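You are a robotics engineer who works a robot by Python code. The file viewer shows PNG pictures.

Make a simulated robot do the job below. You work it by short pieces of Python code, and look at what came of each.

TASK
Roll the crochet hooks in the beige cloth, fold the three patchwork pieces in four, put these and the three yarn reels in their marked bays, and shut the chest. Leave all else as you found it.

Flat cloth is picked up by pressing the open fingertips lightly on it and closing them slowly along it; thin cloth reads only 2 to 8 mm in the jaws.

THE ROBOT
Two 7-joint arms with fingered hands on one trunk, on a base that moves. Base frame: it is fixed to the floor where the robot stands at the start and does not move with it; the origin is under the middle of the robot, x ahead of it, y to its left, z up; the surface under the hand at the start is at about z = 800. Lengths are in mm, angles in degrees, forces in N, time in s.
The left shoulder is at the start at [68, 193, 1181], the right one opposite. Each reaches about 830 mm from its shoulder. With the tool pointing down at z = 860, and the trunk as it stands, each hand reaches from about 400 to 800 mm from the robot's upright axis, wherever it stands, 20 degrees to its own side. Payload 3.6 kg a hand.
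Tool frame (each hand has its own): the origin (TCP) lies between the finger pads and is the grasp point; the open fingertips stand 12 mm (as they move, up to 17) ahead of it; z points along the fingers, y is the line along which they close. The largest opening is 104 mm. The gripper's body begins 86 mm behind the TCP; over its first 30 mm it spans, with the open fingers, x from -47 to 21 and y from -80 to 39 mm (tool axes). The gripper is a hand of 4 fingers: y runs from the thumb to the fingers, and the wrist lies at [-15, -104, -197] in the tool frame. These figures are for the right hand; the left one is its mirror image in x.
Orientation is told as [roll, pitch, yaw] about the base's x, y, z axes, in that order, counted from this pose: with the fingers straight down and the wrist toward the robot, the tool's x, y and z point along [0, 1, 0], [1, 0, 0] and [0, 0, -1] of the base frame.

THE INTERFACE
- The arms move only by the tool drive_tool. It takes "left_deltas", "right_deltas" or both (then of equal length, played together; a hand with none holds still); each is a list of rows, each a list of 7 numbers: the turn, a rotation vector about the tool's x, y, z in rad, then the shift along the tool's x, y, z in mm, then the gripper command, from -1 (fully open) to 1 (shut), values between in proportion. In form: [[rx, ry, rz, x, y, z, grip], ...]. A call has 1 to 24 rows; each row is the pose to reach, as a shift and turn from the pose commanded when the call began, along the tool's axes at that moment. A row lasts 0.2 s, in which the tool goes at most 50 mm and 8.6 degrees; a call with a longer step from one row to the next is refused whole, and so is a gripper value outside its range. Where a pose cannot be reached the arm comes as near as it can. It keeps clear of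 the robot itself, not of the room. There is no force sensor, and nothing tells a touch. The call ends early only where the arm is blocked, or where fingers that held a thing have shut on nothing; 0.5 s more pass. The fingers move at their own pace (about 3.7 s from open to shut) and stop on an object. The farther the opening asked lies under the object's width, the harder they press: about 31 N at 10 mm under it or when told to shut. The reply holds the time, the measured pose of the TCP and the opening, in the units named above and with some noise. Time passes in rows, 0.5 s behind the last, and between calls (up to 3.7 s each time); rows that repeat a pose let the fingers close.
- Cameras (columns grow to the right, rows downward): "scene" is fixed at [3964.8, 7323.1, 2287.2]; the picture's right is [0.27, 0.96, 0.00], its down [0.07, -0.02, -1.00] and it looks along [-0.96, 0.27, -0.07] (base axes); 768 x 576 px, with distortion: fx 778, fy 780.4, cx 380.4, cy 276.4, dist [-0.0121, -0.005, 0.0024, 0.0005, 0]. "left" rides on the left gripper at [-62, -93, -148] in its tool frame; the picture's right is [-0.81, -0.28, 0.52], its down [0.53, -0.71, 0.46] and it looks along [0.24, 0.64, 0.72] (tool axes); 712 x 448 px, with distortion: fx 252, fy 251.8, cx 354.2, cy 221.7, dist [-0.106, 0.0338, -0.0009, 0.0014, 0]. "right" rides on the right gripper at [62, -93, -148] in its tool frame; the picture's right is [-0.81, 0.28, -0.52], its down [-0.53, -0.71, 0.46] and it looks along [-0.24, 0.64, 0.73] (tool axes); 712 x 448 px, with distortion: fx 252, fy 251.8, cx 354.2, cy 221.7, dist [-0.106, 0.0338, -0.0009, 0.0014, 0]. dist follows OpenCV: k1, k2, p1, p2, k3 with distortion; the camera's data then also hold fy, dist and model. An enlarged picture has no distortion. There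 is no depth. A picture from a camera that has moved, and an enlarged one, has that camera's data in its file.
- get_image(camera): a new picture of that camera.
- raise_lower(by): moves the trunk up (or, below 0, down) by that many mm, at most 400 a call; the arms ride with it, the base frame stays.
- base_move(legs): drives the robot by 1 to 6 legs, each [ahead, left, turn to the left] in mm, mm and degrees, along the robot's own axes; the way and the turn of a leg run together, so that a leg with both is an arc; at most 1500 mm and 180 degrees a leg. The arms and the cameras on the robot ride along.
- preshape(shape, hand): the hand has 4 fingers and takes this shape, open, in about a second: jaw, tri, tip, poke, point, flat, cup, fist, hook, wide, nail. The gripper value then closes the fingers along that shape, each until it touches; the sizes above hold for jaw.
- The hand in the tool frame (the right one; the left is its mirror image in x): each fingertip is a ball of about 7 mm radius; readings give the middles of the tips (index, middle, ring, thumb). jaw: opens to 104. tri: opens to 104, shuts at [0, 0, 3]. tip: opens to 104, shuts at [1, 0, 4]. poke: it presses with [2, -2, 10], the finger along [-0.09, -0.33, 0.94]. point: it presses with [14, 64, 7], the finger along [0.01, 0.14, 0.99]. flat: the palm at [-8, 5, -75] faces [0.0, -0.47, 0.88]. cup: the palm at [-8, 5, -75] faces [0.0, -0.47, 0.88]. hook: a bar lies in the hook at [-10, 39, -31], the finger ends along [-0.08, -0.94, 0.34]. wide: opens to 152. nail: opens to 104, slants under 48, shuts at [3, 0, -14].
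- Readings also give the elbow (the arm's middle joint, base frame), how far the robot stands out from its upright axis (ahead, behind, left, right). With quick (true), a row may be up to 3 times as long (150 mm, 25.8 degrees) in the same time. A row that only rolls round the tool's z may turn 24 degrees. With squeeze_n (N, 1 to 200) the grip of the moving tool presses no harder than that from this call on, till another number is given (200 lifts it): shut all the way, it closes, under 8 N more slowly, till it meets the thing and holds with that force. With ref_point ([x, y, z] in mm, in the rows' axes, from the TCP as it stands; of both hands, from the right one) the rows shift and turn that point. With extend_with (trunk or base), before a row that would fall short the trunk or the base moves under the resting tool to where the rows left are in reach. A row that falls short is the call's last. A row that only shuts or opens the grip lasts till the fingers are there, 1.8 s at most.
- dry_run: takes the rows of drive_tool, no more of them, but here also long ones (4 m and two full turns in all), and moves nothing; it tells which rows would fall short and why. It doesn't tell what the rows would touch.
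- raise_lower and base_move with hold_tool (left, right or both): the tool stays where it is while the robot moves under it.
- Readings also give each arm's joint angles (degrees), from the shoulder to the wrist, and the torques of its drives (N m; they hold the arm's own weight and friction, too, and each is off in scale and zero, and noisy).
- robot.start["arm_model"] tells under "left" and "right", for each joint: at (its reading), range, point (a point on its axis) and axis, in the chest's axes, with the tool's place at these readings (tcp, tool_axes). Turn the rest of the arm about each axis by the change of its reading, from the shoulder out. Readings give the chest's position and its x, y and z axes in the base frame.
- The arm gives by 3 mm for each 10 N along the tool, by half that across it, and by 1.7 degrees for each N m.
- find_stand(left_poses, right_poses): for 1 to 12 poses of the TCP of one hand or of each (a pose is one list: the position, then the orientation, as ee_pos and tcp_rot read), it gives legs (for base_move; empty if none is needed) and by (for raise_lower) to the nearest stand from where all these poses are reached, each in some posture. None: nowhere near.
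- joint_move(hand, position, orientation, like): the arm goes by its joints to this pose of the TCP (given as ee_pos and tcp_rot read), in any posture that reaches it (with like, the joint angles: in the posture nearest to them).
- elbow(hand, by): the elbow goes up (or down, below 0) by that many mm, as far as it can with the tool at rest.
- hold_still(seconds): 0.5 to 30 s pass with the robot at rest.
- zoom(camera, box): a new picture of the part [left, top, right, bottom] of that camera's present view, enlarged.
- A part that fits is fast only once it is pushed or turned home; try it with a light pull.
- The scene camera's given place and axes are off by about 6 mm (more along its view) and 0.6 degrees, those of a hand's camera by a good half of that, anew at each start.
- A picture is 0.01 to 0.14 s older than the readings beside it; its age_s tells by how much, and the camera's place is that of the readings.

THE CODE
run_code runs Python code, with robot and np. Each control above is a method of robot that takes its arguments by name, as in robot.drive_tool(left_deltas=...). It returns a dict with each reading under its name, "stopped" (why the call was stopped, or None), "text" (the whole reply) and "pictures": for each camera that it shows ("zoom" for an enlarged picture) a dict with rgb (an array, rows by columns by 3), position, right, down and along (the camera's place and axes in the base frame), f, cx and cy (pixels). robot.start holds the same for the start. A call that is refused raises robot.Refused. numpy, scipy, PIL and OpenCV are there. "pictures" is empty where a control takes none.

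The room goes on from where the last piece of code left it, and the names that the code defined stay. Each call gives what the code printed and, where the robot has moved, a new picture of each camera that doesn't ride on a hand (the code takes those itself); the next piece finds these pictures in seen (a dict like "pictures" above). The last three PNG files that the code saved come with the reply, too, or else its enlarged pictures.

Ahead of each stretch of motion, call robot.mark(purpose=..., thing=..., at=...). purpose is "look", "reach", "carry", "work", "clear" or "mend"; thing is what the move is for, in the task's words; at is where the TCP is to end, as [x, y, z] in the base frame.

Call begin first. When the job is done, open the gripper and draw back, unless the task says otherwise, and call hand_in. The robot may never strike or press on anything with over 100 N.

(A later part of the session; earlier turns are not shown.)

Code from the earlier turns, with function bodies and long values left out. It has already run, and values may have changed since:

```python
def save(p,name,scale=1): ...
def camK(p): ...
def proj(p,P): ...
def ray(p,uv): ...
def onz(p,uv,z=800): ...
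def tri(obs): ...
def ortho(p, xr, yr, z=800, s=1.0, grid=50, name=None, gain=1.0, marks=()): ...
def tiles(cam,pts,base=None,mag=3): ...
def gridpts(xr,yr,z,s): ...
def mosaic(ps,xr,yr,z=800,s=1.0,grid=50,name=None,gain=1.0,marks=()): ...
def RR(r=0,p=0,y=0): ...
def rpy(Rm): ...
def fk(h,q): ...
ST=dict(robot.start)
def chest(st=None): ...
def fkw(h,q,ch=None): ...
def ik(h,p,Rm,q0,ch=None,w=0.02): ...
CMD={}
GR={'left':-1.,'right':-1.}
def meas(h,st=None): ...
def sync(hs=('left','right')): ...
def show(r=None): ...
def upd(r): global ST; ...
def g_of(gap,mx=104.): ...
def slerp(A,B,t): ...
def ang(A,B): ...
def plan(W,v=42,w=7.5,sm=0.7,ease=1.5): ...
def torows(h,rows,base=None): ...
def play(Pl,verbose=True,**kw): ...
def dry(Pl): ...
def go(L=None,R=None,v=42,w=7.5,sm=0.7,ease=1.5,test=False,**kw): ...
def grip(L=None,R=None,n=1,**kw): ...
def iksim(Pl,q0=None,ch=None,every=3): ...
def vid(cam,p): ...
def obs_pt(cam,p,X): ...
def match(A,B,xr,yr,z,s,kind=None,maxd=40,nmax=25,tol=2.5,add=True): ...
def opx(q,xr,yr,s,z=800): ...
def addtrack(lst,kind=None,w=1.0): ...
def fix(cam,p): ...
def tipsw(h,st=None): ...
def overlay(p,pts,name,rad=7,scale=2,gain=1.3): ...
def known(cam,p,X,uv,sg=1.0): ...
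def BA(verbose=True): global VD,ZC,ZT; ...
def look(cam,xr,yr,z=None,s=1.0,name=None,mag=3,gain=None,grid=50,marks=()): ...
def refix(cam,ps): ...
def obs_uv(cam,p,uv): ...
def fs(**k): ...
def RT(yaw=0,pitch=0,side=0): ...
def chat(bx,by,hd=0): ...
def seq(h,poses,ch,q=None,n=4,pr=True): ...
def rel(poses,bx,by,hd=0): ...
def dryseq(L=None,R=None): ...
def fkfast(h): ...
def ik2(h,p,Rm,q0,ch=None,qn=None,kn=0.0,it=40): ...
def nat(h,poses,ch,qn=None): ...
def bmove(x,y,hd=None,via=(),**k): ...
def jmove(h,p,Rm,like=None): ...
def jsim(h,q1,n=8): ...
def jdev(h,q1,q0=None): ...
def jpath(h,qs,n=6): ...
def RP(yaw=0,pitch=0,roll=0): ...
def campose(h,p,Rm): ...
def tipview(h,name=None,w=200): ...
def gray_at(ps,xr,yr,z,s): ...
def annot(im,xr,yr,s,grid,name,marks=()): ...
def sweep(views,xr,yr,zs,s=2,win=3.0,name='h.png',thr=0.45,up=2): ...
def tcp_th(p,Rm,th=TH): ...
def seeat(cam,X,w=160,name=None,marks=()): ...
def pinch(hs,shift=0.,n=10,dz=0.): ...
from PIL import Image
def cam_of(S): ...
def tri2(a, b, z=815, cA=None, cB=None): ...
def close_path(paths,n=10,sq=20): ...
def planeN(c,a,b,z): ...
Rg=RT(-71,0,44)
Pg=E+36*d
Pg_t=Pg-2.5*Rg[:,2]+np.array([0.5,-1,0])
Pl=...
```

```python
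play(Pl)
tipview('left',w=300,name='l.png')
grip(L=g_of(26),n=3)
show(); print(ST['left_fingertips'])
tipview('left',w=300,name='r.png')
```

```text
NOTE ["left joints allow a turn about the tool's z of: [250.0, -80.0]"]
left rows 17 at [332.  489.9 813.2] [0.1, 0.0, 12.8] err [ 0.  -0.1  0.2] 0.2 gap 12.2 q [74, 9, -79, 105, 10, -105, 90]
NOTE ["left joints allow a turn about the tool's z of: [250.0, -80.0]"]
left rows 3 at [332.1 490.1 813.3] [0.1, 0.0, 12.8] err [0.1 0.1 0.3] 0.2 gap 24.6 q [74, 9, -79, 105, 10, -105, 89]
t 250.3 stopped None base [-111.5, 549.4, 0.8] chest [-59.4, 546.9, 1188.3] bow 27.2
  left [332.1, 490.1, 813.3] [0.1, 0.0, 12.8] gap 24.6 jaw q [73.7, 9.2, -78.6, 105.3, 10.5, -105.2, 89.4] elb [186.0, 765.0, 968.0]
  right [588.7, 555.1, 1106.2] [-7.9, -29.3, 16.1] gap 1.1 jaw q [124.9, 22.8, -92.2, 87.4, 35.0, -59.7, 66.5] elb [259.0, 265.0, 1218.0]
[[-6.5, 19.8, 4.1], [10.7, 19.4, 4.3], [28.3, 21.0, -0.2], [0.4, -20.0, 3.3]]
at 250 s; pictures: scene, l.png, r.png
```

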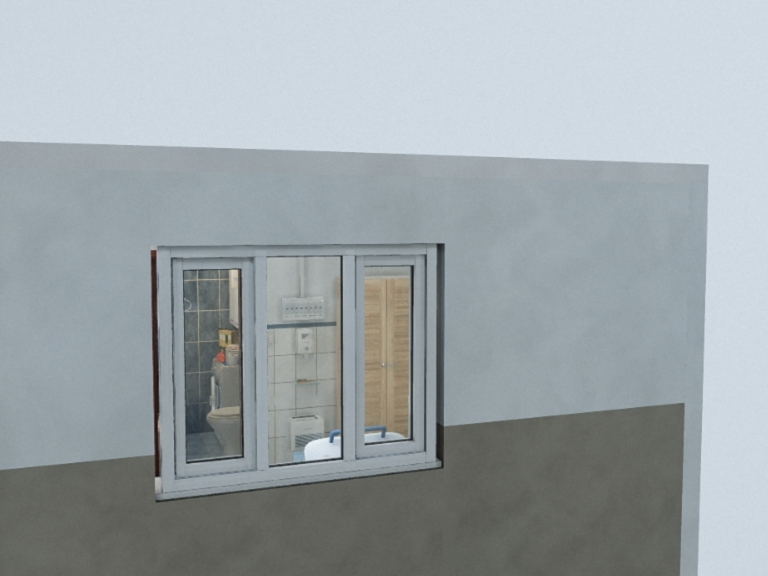

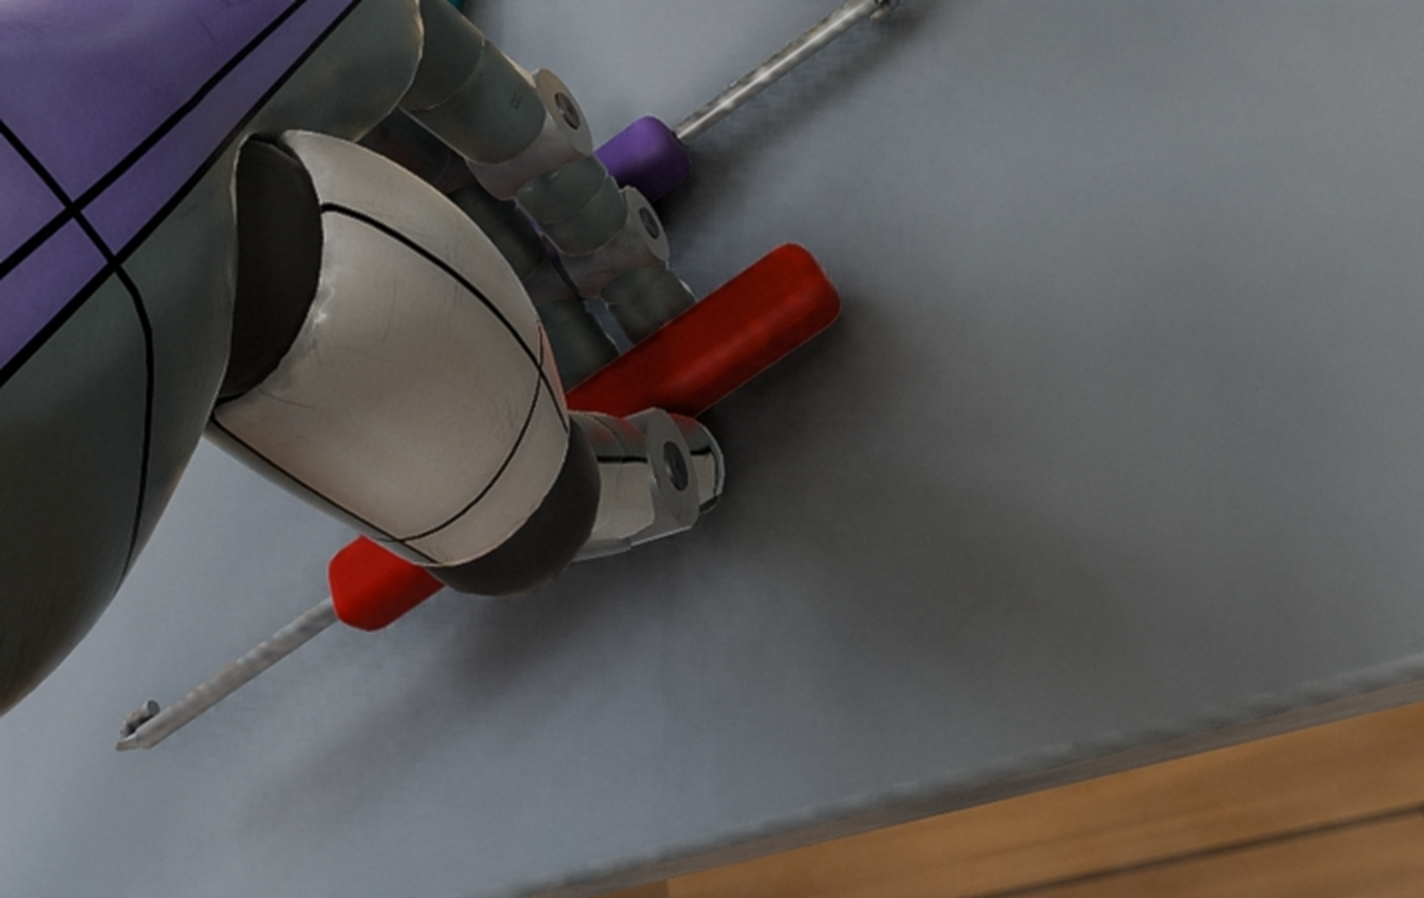

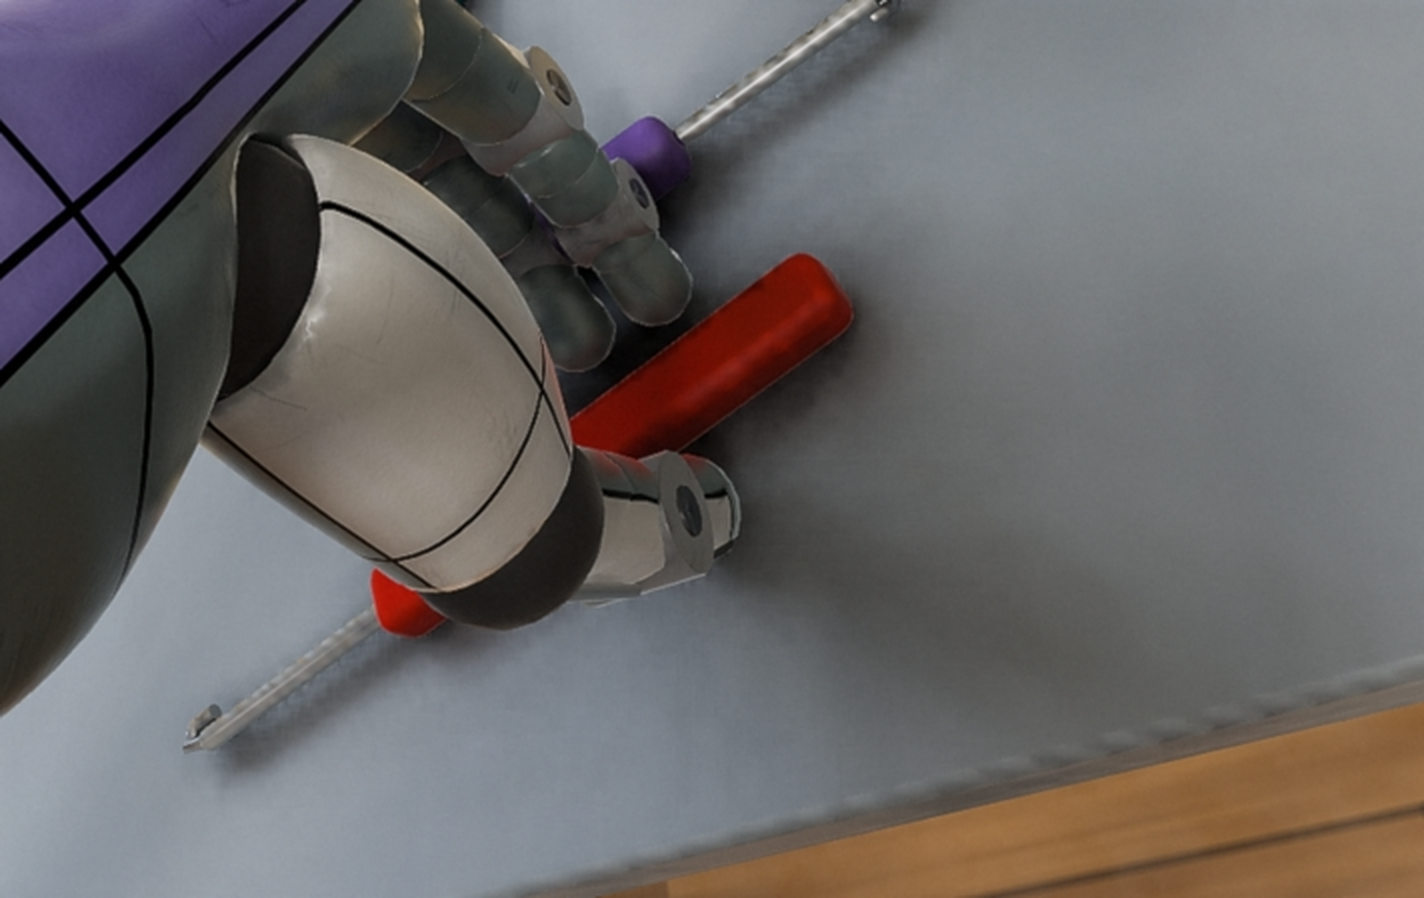

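```python
robot.mark(purpose='mend',thing='teal crochet hook (clear the place for the cloth)',at=[450,546,794])
go(L=[([345,495,850],RT(0,0,0),None)],v=16,w=7)
upd(robot.preshape(shape='nail',hand='left')); GR['left']=-1.
g=g_of(27)
Pl=go(L=[([405,520,860],RT(-50,0,0),g),([450,546,822],RT(-98,0,0),g)],v=14,w=8,test=True)
```

```text
NOTE ["left joints allow a turn about the tool's z of: [240.0, -90.0]"]
left rows 4 at [345.4 495.  850.1] [0.1, -0.1, 0.0] err [0.4 0.  0.1] 0.1 gap 24.6 q [78, 14, -76, 111, 17, -100, 78]
rows 14
every row is in reach
left fingertips at the last pose, as now bent (base frame): [[442.0, 488.0, 820.0], [459.0, 549.0, 869.0], [476.0, 549.0, 877.0], [458.0, 605.0, 820.0]]
at 253 s; pictures: scene
```

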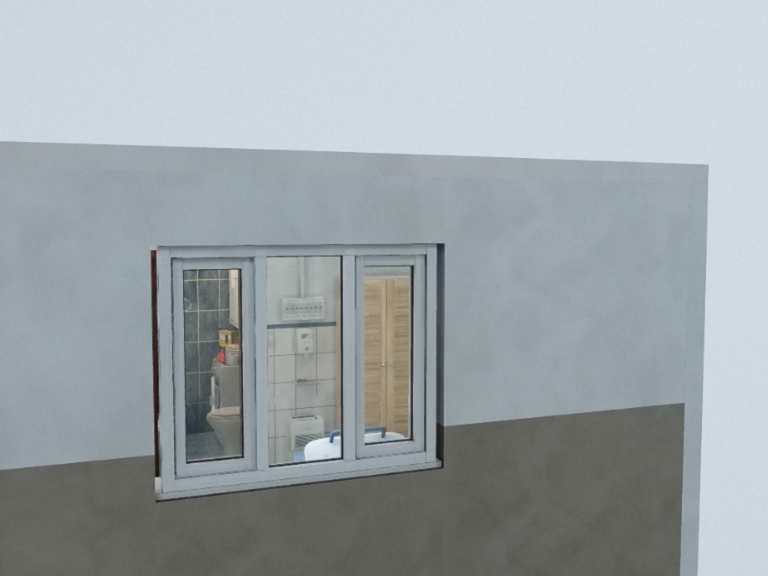

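```python
play(Pl); show(); print(tipsw('left').round(1))
SA=look('left',(370,570),(480,620),z=806,s=5,grid=20,name='l.png')
```

```text
NOTE ["left joints allow a turn about the tool's z of: [20.0, -190.0]"]
left rows 14 at [449.9 545.6 822.9] [-0.1, -0.1, -98.0] err [-0.1 -0.4  0.9] 0.1 gap 27.5 q [92, 16, -72, 57, 99, -69, -68]
t 258.3 stopped None base [-111.5, 549.4, 0.8] chest [-59.4, 546.9, 1187.9] bow 27.3
  left [449.9, 545.6, 822.9] [-0.1, -0.1, -98.0] gap 27.5 nail q [92.3, 15.7, -72.5, 56.9, 98.7, -68.7, -68.3] elb [238.0, 801.0, 1057.0]
  right [588.7, 555.3, 1106.2] [-7.9, -29.3, 16.1] gap 1.1 jaw q [125.0, 22.8, -92.2, 87.4, 35.1, -59.8, 66.5] elb [259.0, 265.0, 1218.0]
[[444.6 526.  836.8]
 [459.3 548.2 870.2]
 [475.9 549.7 877.8]
 [451.2 566.7 838.2]]
at 258 s; pictures: scene, l.png
```

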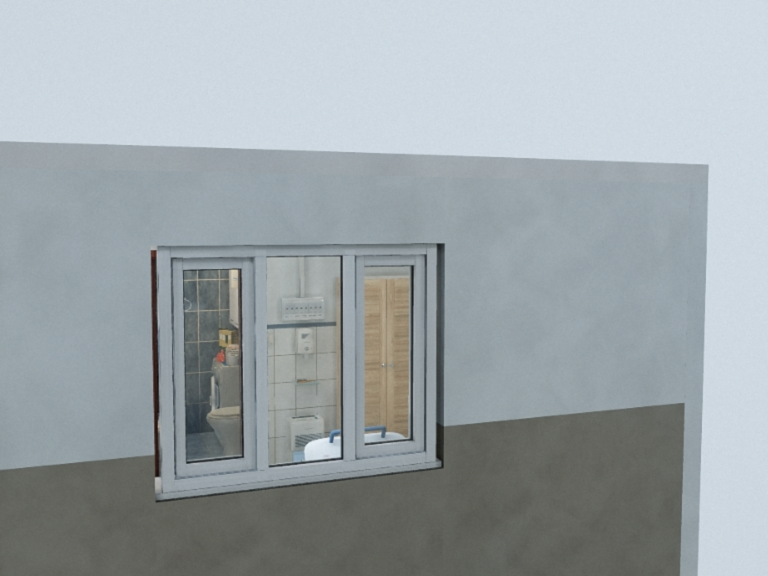

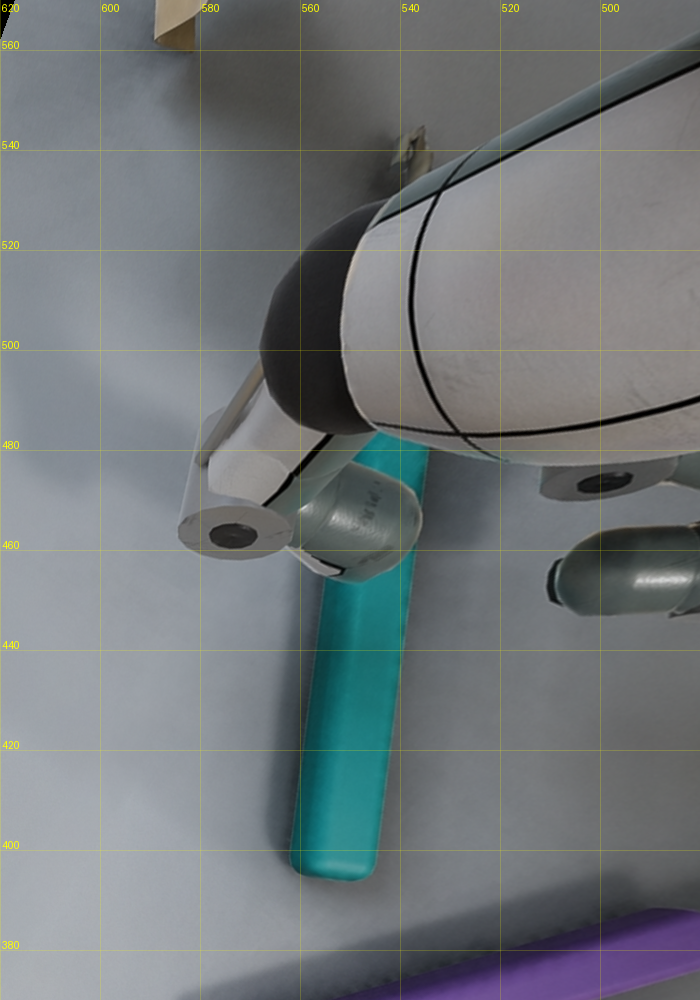

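```python
Rt=RT(-97.5,0,0)
go(L=[([452,546,794.3],Rt,None)],v=8)
grip(L=1.,n=3,squeeze_n=8)
print(ST['left_finger_gap'],ST['left_ee_pos'])
robot.mark(purpose='mend',thing='teal crochet hook (lay it aside)',at=[478,428,795])
if ST['left_finger_gap']>6:
    go(L=[([453,545,815],Rt,None),([470,455,822],RT(-95,0,0),None),([478,428,812],RT(-95,0,0),None),([478,428,795.5],RT(-95,0,0),None)],v=[9,22,14,7])
    print(ST['left_finger_gap'])
    tipview('left',w=330,name='l.png')
```

```text
NOTE ["left joints allow a turn about the tool's z of: [20.0, -190.0]"]
left rows 5 at [451.7 545.8 794.4] [-0.2, -0.1, -97.5] err [-0.3 -0.2  0.1] 0.2 gap 27.5 q [90, 14, -72, 52, 98, -67, -72]
NOTE ["left joints allow a turn about the tool's z of: [20.0, -190.0]"]
left rows 3 at [451.7 546.1 794.4] [-0.2, -0.1, -97.5] err [-0.3  0.1  0.1] 0.2 gap 10.0 q [90, 14, -72, 52, 98, -67, -72]
10.0 [451.7, 546.1, 794.4]
NOTE ['left hand out of reach, approached as far as the arm can: row 10 (row 10: the arm is stretched; short by 8.0 mm and 0.0 degrees)', "left joints allow a turn about the tool's z of: [0.0, 0.0]"]
left rows 13 at [474.5 436.5 814.2] [-0.1, -0.2, -95.1] err [-3.5  8.5 18.7] 0.2 gap 9.7 q [99, -16, -76, 8, 107, -67, -84]
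9.7
at 264 s; pictures: scene, l.png
```

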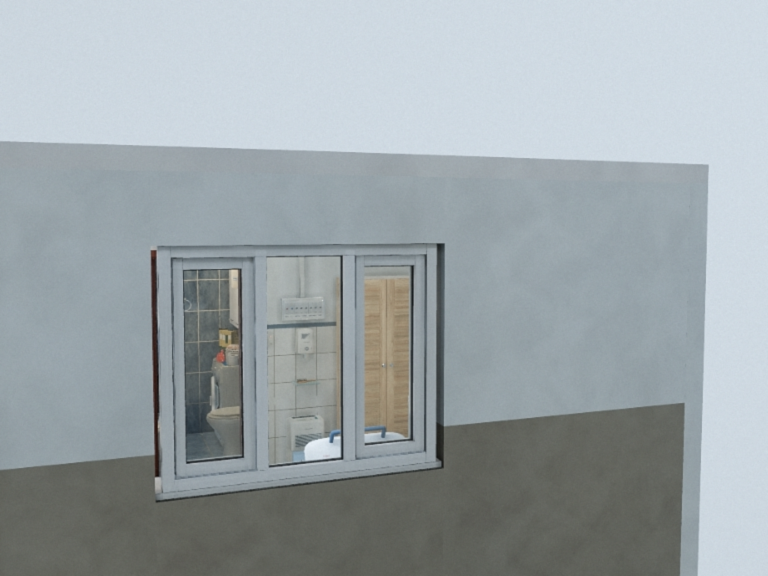

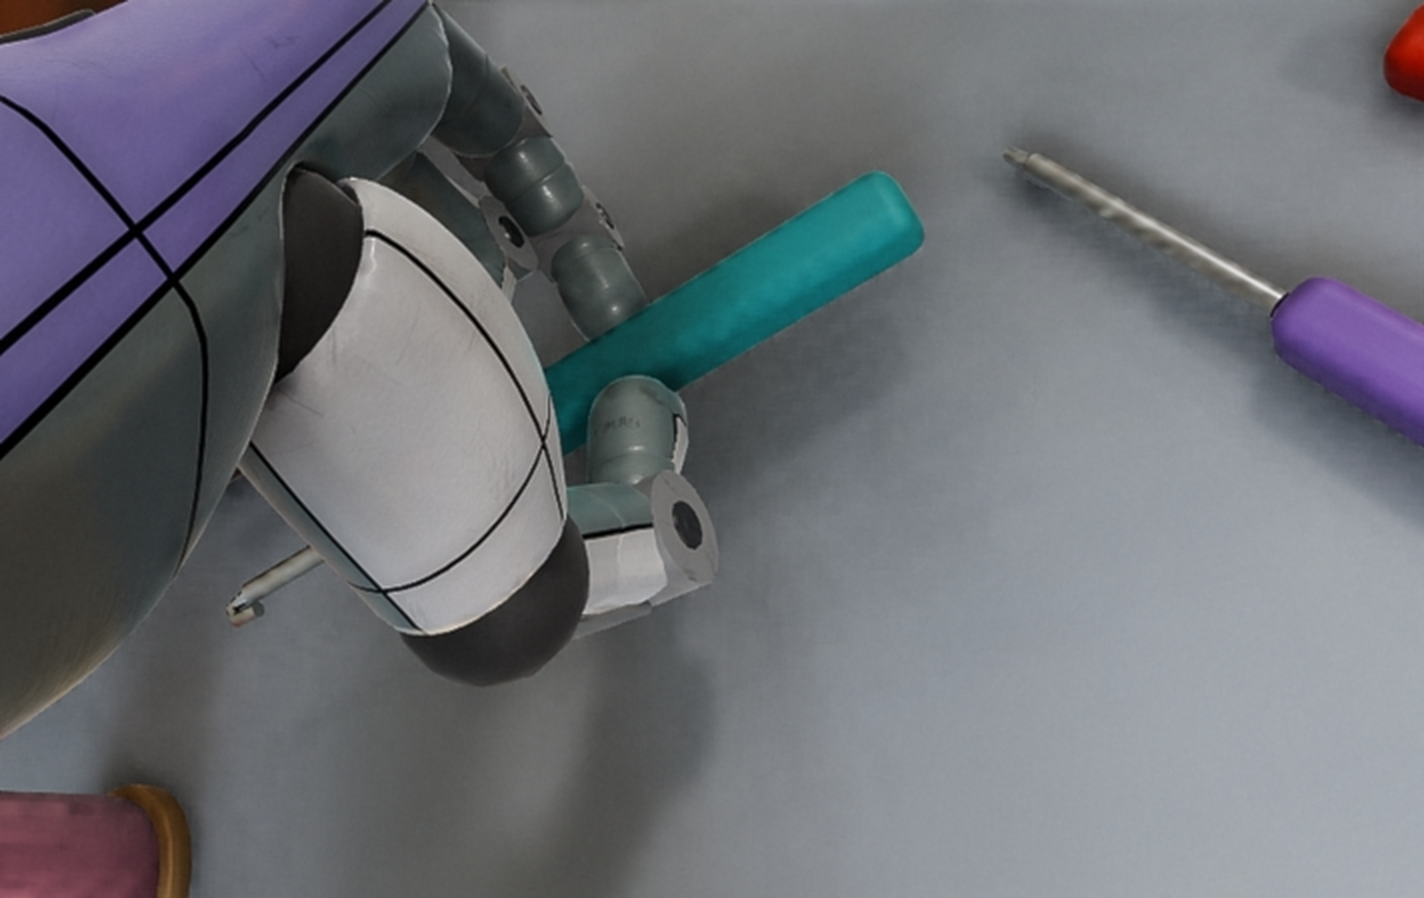

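```python
pR,RR_=CMD['right']; sync(); CMD['right']=(pR,RR_)
Rt=RT(-88,-6,0)
Pl=go(L=[([474,437,796],Rt,None)],v=7,w=4,test=True)
```

```text
rows 5
every row is in reach
left fingertips at the last pose, as now bent (base frame): [[472.0, 427.0, 811.0], [483.0, 446.0, 854.0], [499.0, 449.0, 860.0], [471.0, 451.0, 810.0]]
at 264 s; pictures: scene
```

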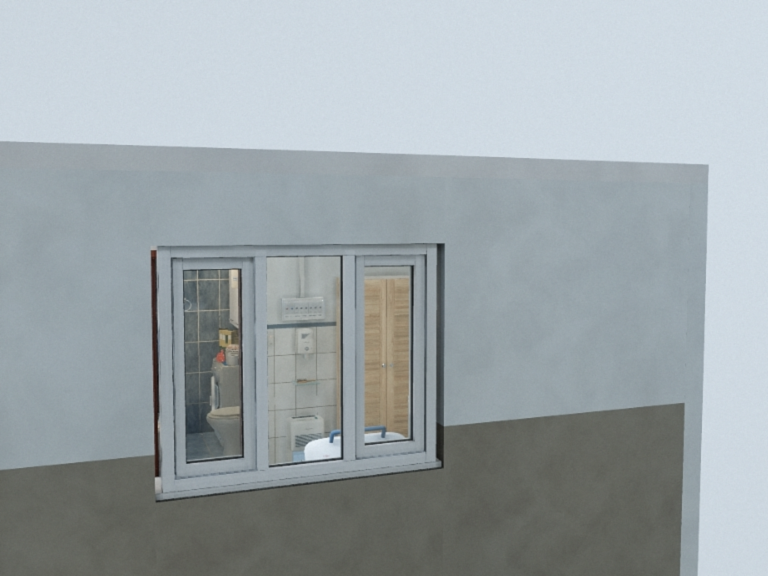

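```python
play(Pl)
grip(L=g_of(25),n=2)
robot.mark(purpose='reach',thing='beige cloth (its second corner)',at=[470,540,905])
go(L=[([470,445,830],Rt,None),([455,490,875],RT(-60,-22,0),None)],v=[12,22],w=8)
upd(robot.preshape(shape='jaw',hand='left')); GR['left']=-1.
go(L=[([470,550,900],RT(-25,-40,0),g_of(60))],v=18,w=8)
show()
seeat('left',[590,540,920],w=300,name='l.png')
seeat('right',[590,540,920],w=260,name='r.png')
```

```text
NOTE ["left joints allow a turn about the tool's z of: [0.0, -20.0]"]
left rows 5 at [474.6 437.  795.7] [0.1, -5.9, -87.9] err [ 0.6  0.  -0.3] 0.2 gap 9.7 q [94, -3, -79, 33, 108, -55, -70]
NOTE ["left joints allow a turn about the tool's z of: [0.0, -20.0]"]
left rows 2 at [474.5 436.7 795.9] [0.1, -5.9, -87.9] err [ 0.5 -0.3 -0.1] 0.2 gap 24.6 q [94, -3, -79, 33, 108, -55, -71]
NOTE ["left joints allow a turn about the tool's z of: [0.0, 0.0]"]
left rows 9 at [455.3 489.9 875.2] [0.1, -21.8, -59.9] err [ 0.3 -0.1  0.2] 0.3 gap 24.8 q [94, 30, -86, 90, 70, -24, 0]
NOTE ["left joints allow a turn about the tool's z of: [140.0, -80.0]"]
left rows 7 at [469.7 549.6 900.2] [0.4, -40.2, -25.1] err [-0.3 -0.4  0.2] 0.4 gap 59.9 q [54, 27, -48, 109, -7, -39, 45]
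t 272.7 stopped None base [-111.5, 549.4, 0.8] chest [-59.4, 546.9, 1188.1] bow 27.3
  left [469.7, 549.6, 900.2] [0.4, -40.2, -25.1] gap 59.9 jaw q [54.0, 27.0, -48.1, 109.1, -7.2, -39.2, 45.1] elb [101.0, 864.0, 931.0]
  right [588.8, 555.1, 1106.3] [-7.8, -29.3, 16.1] gap 1.1 jaw q [125.0, 22.8, -92.2, 87.4, 35.1, -59.8, 66.5] elb [259.0, 265.0, 1218.0]
at 273 s; pictures: scene, l.png, r.png
```

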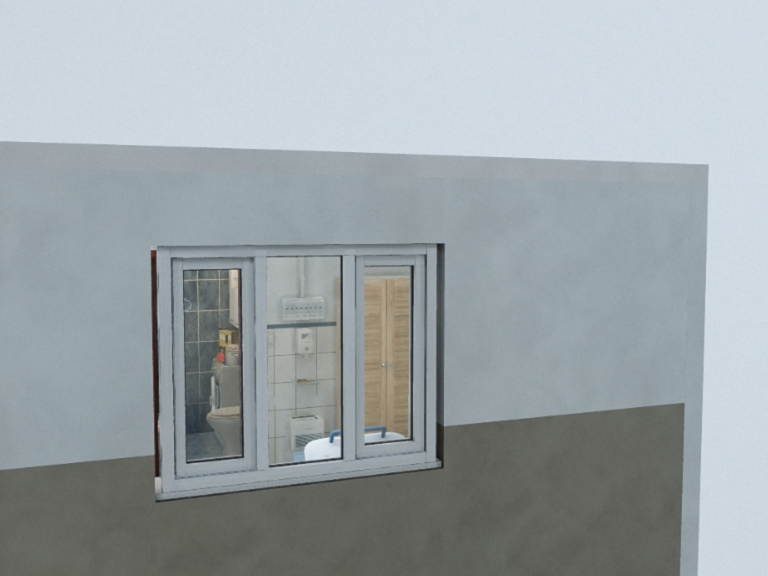

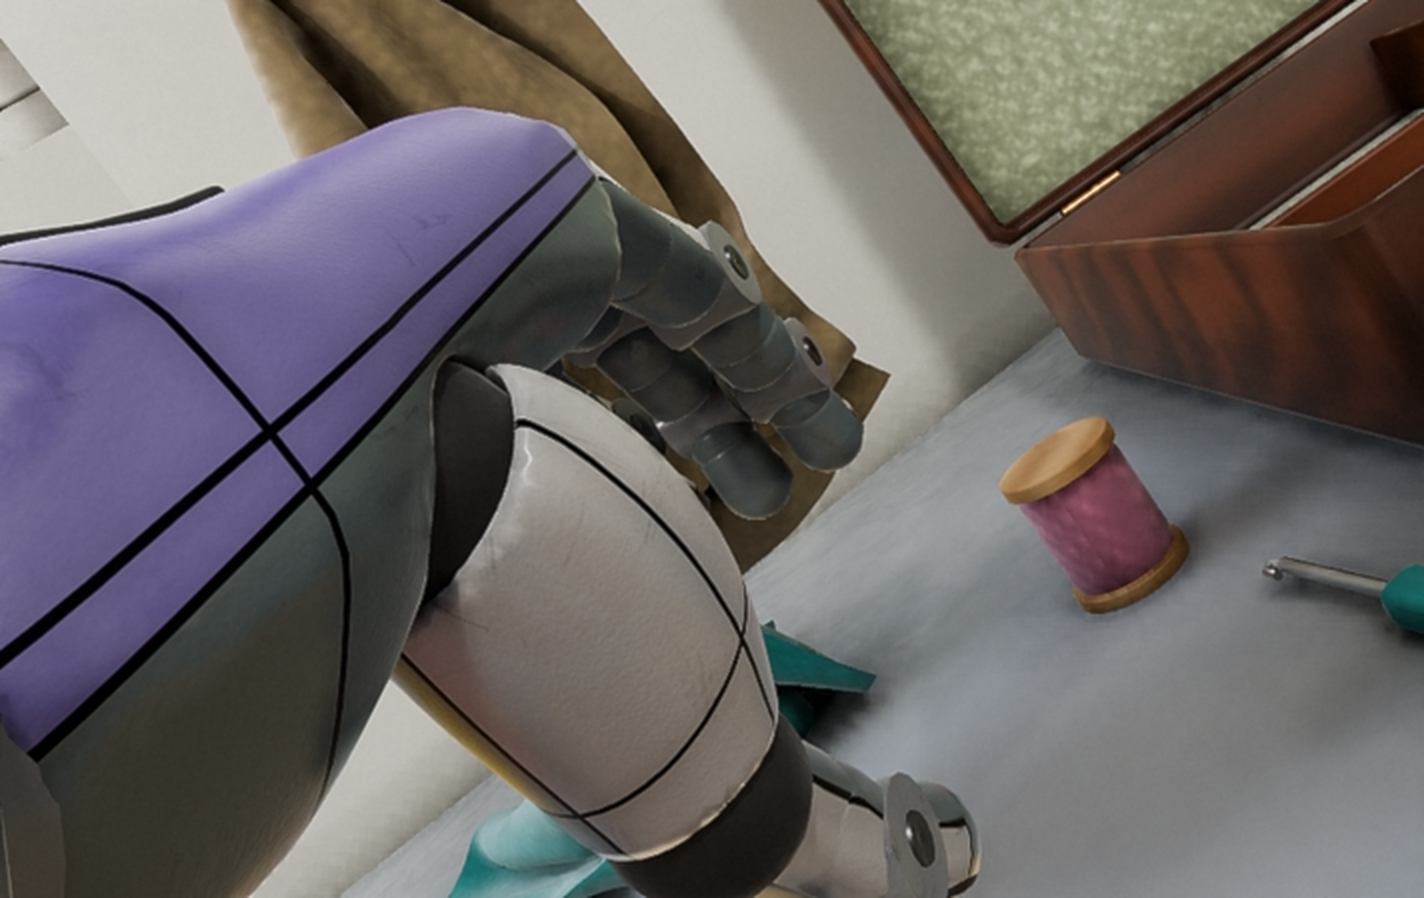

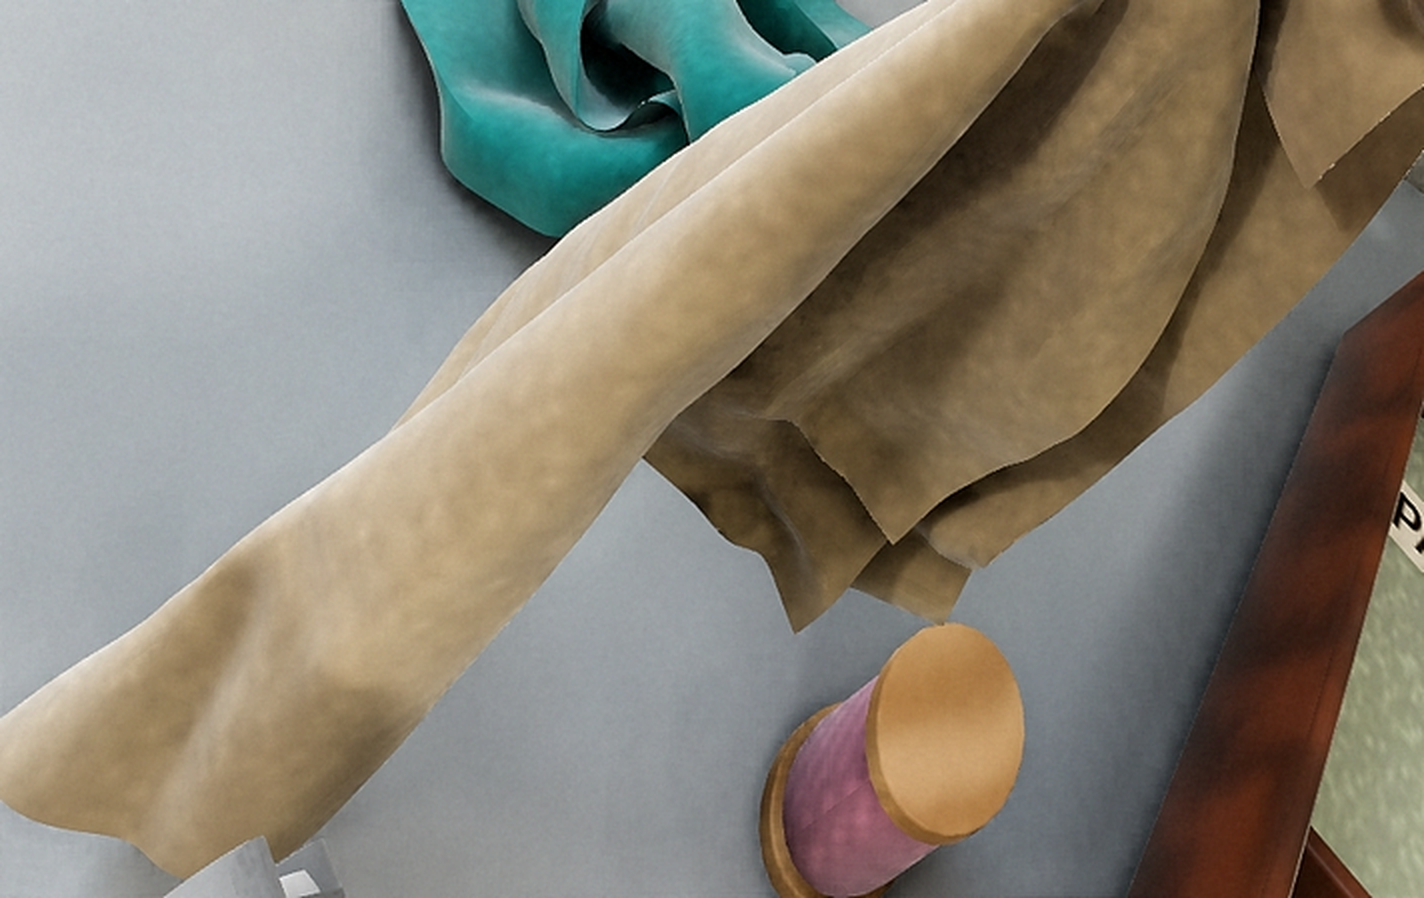

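```python
from scipy.spatial.transform import Rotation as Rot
def Rz_(a): return Rot.from_euler('z',a,degrees=True).as_matrix()
for yw,sd in [(-55,70),(-45,70),(-65,75)]:
    for rot,pr in [(-25,[560,560,1125]),(-40,[540,550,1125])]:
        Rr=Rz_(rot)@RP(14,-25)
        print(yw,sd,rot,end=' ')
        dryseq(L=[([465,520,935],RT(-40,-20,35)),([450,490,965],RT(yw,0,sd)),([pr[0]-8,pr[1]-20,935],RT(yw,0,sd))],R=[(pr,Rr)]*3)
```

```text
-55 70 -25 every row is in reach
-55 70 -40 every row is in reach
-45 70 -25 every row is in reach
-45 70 -40 every row is in reach
-65 75 -25 every row is in reach
-65 75 -40 every row is in reach
at 273 s; pictures: scene
```

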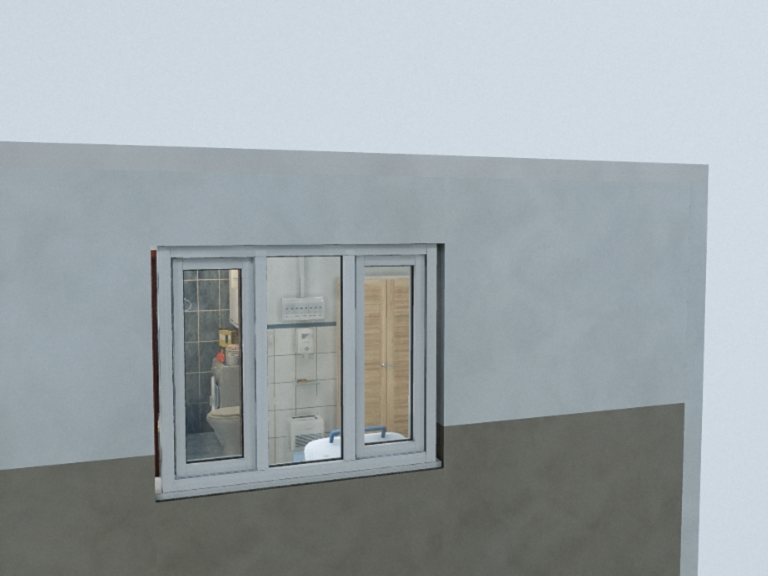

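```python
Rr=Rz_(-40)@RP(14,-25)
go(L=[([460,522,935],RT(-42,-20,35),None),([460,495,965],RT(-60,0,70),g_of(44))],R=[([575,558,1118],Rz_(-20)@RP(14,-27),None),([560,560,1125],Rr,None)],v=20,w=7)
show()
seeat('left',[560,545,940],w=300,name='l.png')
seeat('right',[560,545,940],w=260,name='r.png')
```

```text
NOTE ["left joints allow a turn about the tool's z of: [130.0, -120.0]", "right joints allow a turn about the tool's z of: [40.0, -120.0]"]
left rows 13 at [459.9 494.5 965.5] [70.4, 0.3, -60.0] err [-0.1 -0.5  0.5] 0.5 gap 43.2 q [82, 12, -79, 106, -15, -82, -2]
right rows 13 at [ 558.   559.  1125.9] [-6.1, -24.3, -24.9] err [-2.  -1.   0.9] 0.4 gap 1.1 q [128, 1, -91, 68, 39, -99, 85]
t 275.9 stopped None base [-111.5, 549.3, 0.8] chest [-59.4, 546.9, 1188.0] bow 27.3
  left [459.9, 494.5, 965.5] [70.4, 0.3, -60.0] gap 43.2 jaw q [82.4, 11.6, -79.3, 106.4, -14.7, -82.5, -2.2] elb [214.0, 778.0, 1005.0]
  right [558.0, 559.0, 1125.9] [-6.1, -24.3, -24.9] gap 1.1 jaw q [128.5, 1.0, -90.8, 68.2, 38.9, -99.3, 84.6] elb [267.0, 383.0, 1239.0]
at 277 s; pictures: scene, l.png, r.png
```

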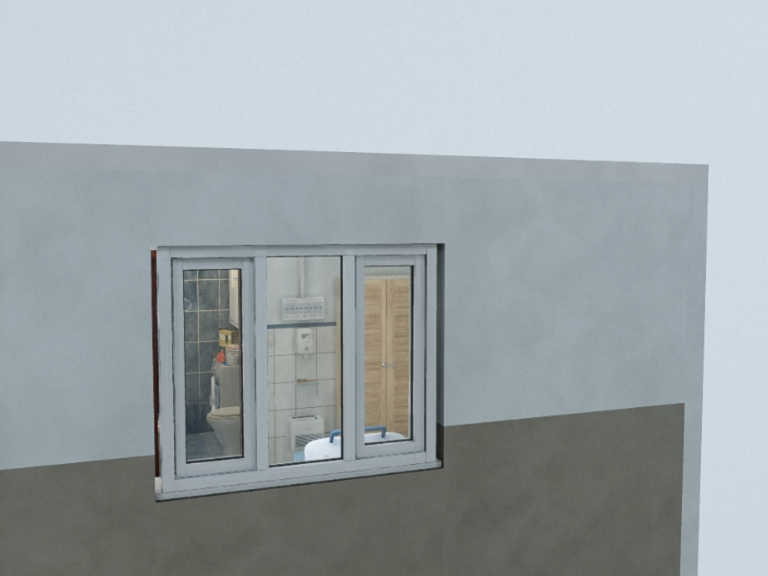

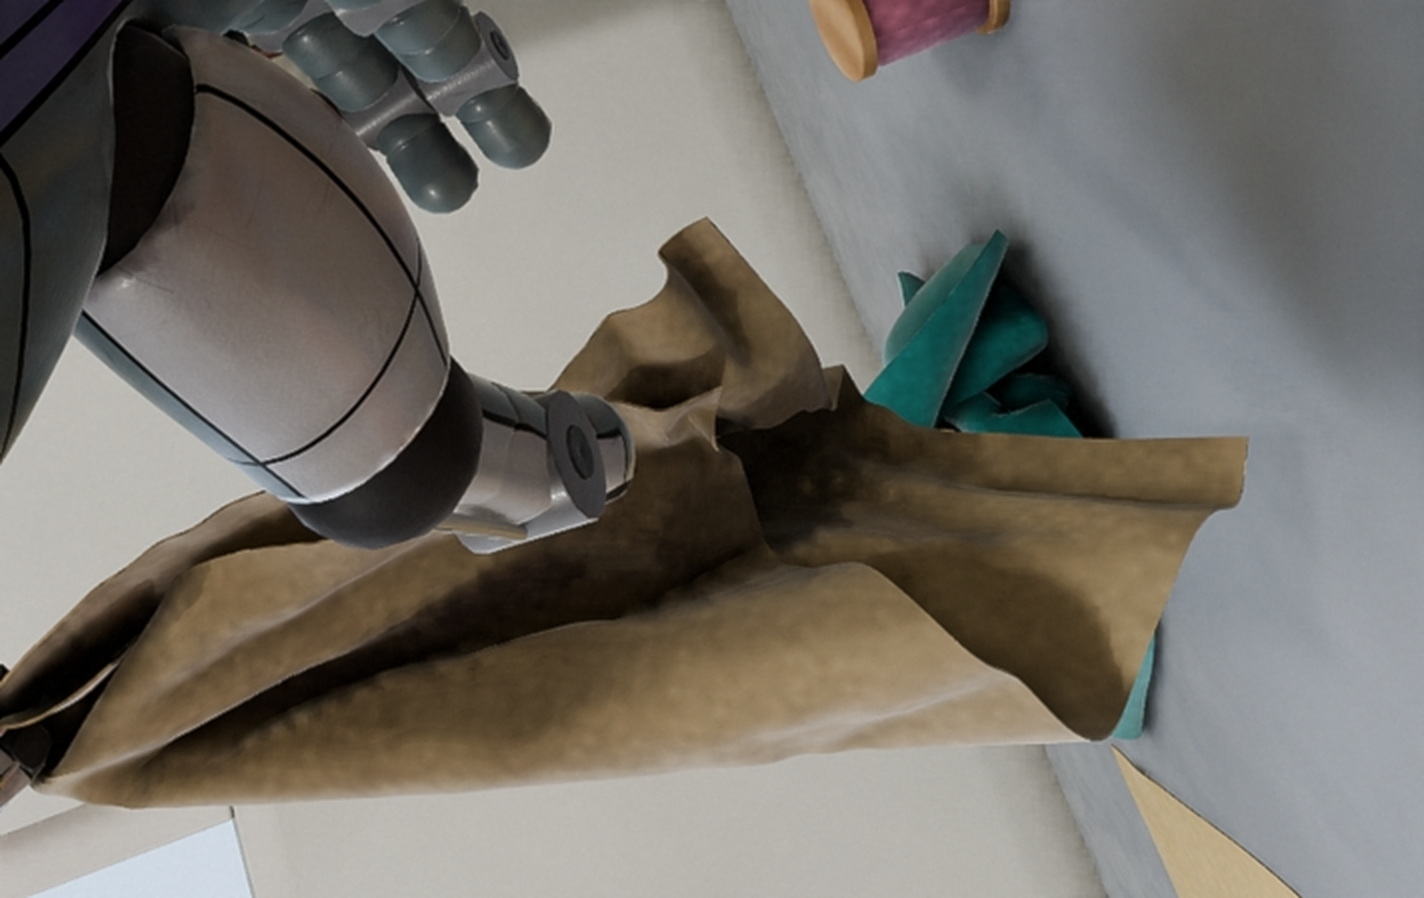

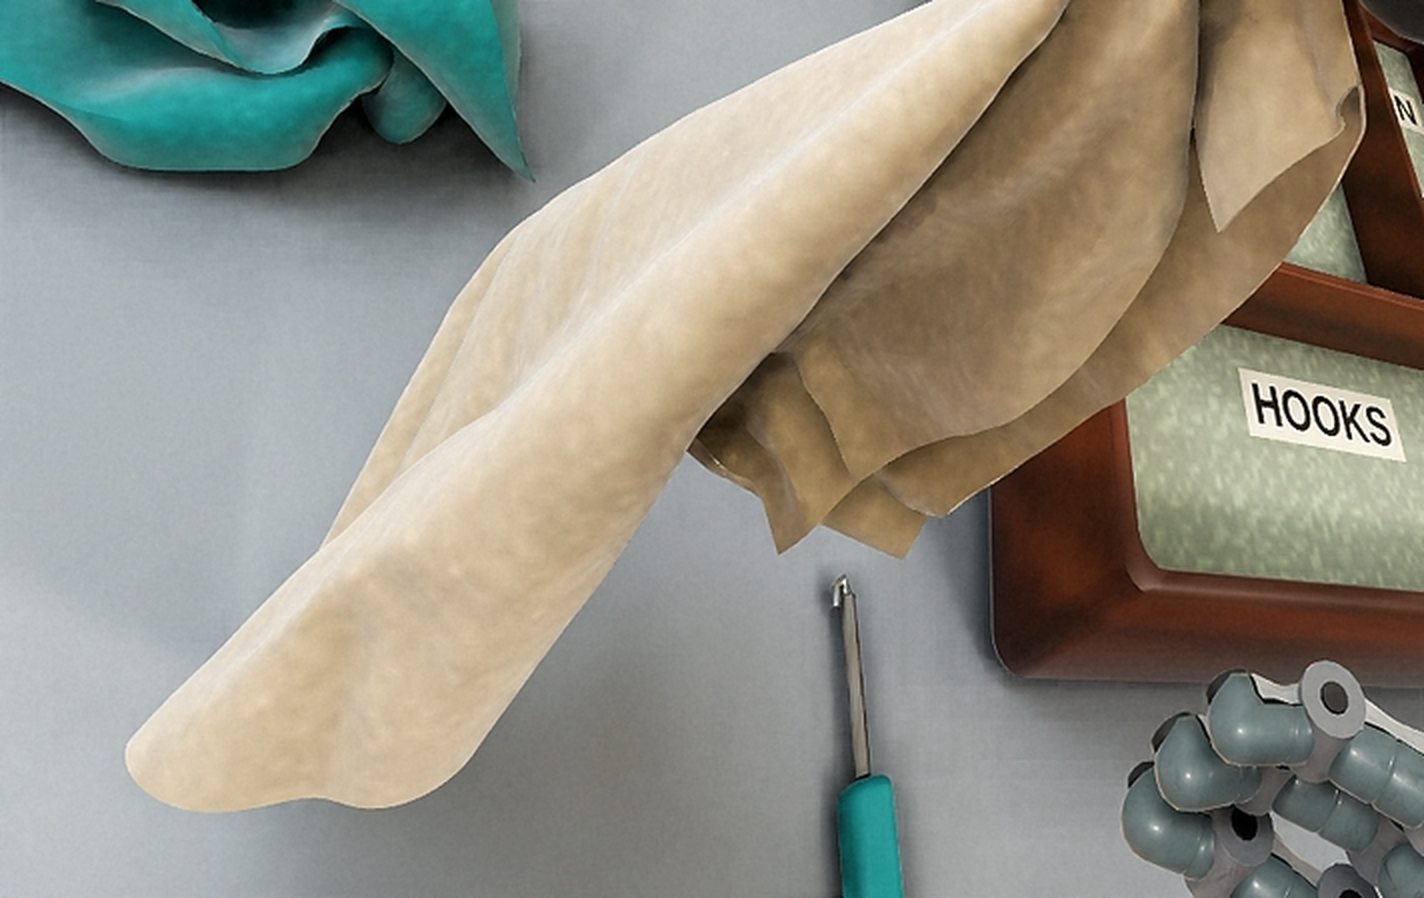

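```python
ZA=seeat('left',[560,545,940],w=300,name='l.png')
ZB=seeat('right',[560,545,940],w=260,name='r.png')
print(type(ZA), {k:(v.shape if hasattr(v,'shape') and k=='rgb' else v) for k,v in ZA.items()} if isinstance(ZA,dict) else ZA)
print(Image.open('l.png').size)
import dis
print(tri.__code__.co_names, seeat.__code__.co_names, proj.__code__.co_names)
```

```text
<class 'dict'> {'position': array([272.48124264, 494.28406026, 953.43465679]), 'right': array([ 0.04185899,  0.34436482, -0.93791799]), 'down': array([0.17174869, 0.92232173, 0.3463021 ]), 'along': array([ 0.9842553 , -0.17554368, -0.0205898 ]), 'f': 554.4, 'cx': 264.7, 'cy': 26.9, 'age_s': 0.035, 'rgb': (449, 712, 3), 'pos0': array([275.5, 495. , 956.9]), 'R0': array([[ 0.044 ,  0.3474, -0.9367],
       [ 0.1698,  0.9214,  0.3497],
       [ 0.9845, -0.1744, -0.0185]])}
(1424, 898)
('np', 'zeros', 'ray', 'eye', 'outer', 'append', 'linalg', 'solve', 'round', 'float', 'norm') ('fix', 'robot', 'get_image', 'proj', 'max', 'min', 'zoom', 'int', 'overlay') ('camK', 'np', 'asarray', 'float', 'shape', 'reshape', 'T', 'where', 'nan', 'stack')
at 277 s; pictures: l.png, r.png
```

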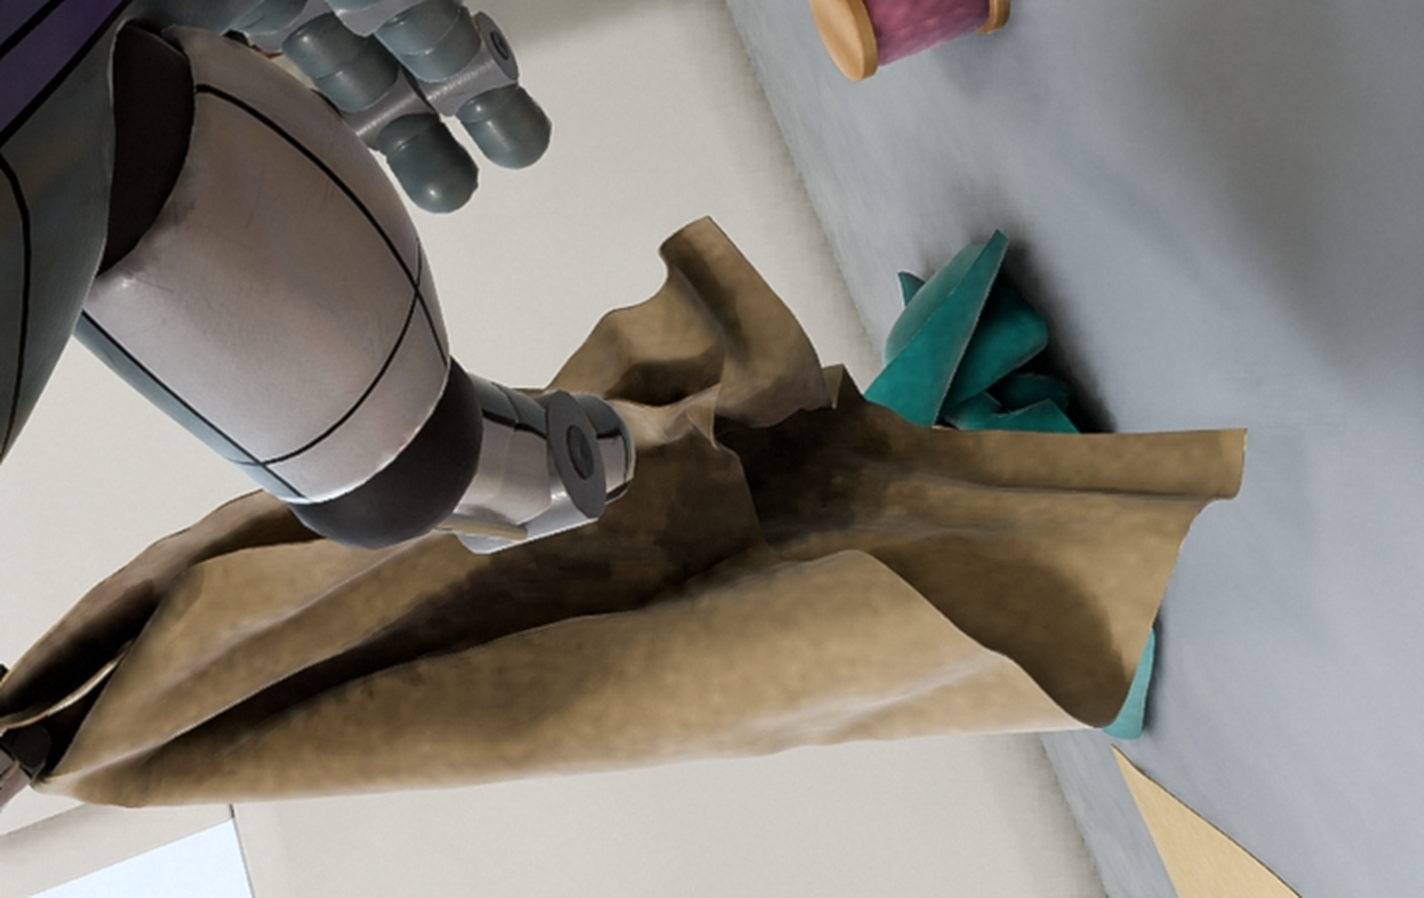

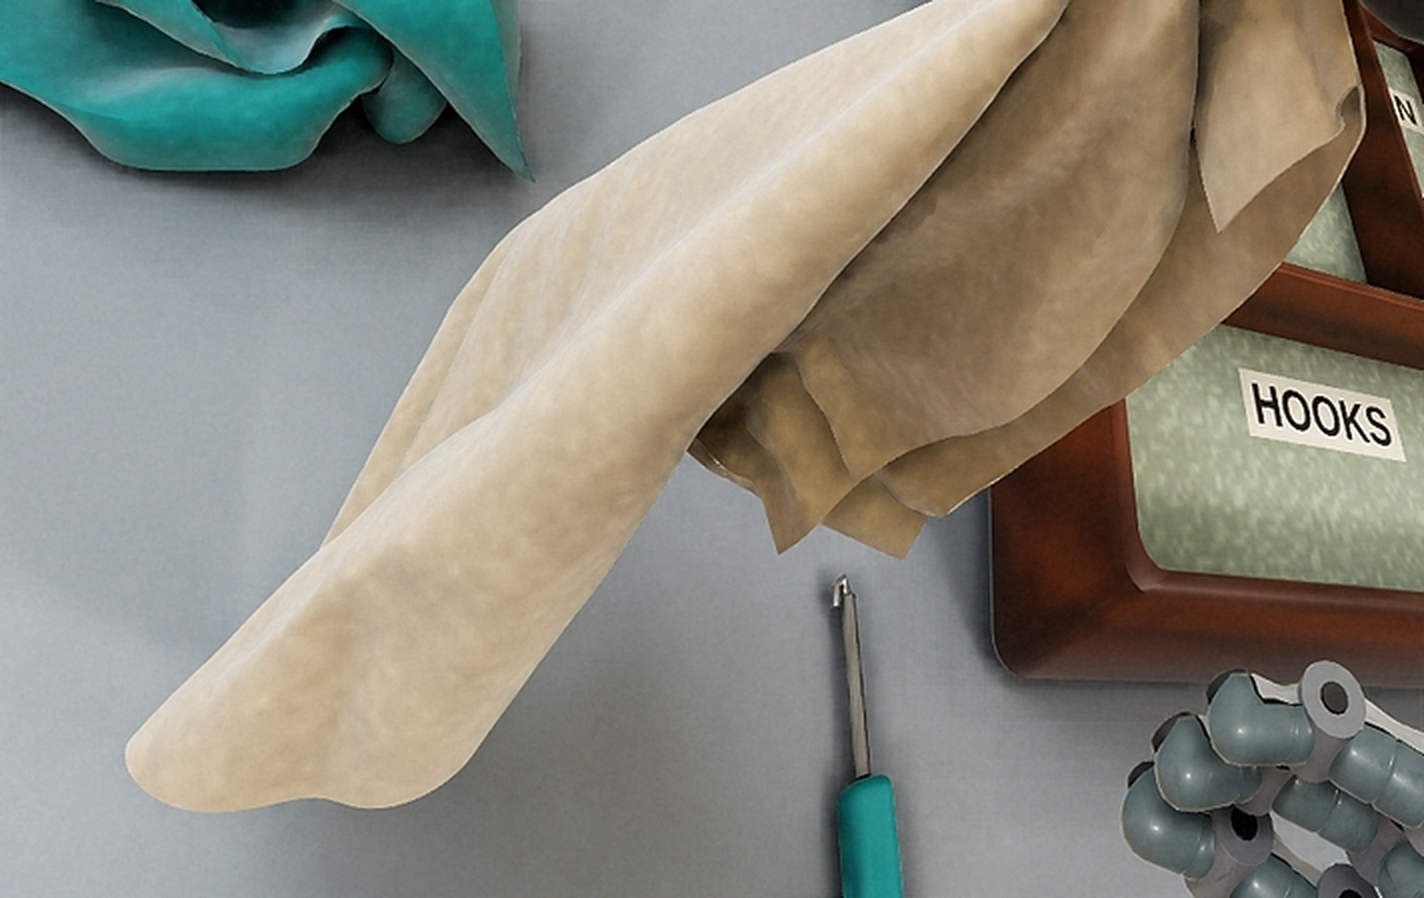

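```python
def T2(a,b,A=None,B=None):
    A=ZA if A is None else A; B=ZB if B is None else B
    return tri([(A,((a[0]-.5)/2,(a[1]-.5)/2)),(B,((b[0]-.5)/2,(b[1]-.5)/2))])
print('teal tip (check)',T2((999,230),(533,181)))
print('near-right corner',T2((708,216),(906,559)))
print('nr kink',T2((660,250),(925,513)))
for a in [(715,403),(718,449),(688,410)]:
    print('far-left corner?',a,T2(a,(779,554)))
print('S',T2((718,449),(760,497)))
ZA2=seeat('left',[555,535,945],w=90,name='l.png')
ZB2=seeat('right',[555,535,945],w=90,name='r.png')
```

```text
teal tip (check) (array([691.6, 540.9, 806.3]), [0.9, 0.9])
near-right corner (array([537.3, 497.2, 922.5]), [1.0, 1.0])
nr kink (array([542. , 500.5, 935.9]), [1.4, 1.4])
far-left corner? (715, 403) (array([537.4, 536.7, 936.9]), [1.4, 1.4])
far-left corner? (718, 449) (array([534.9, 543. , 941.8]), [4.5, 4.5])
far-left corner? (688, 410) (array([536.5, 537.5, 942.2]), [0.5, 0.5])
S (array([545.9, 545.6, 941. ]), [4.1, 4.1])
at 277 s; pictures: l.png, r.png
```

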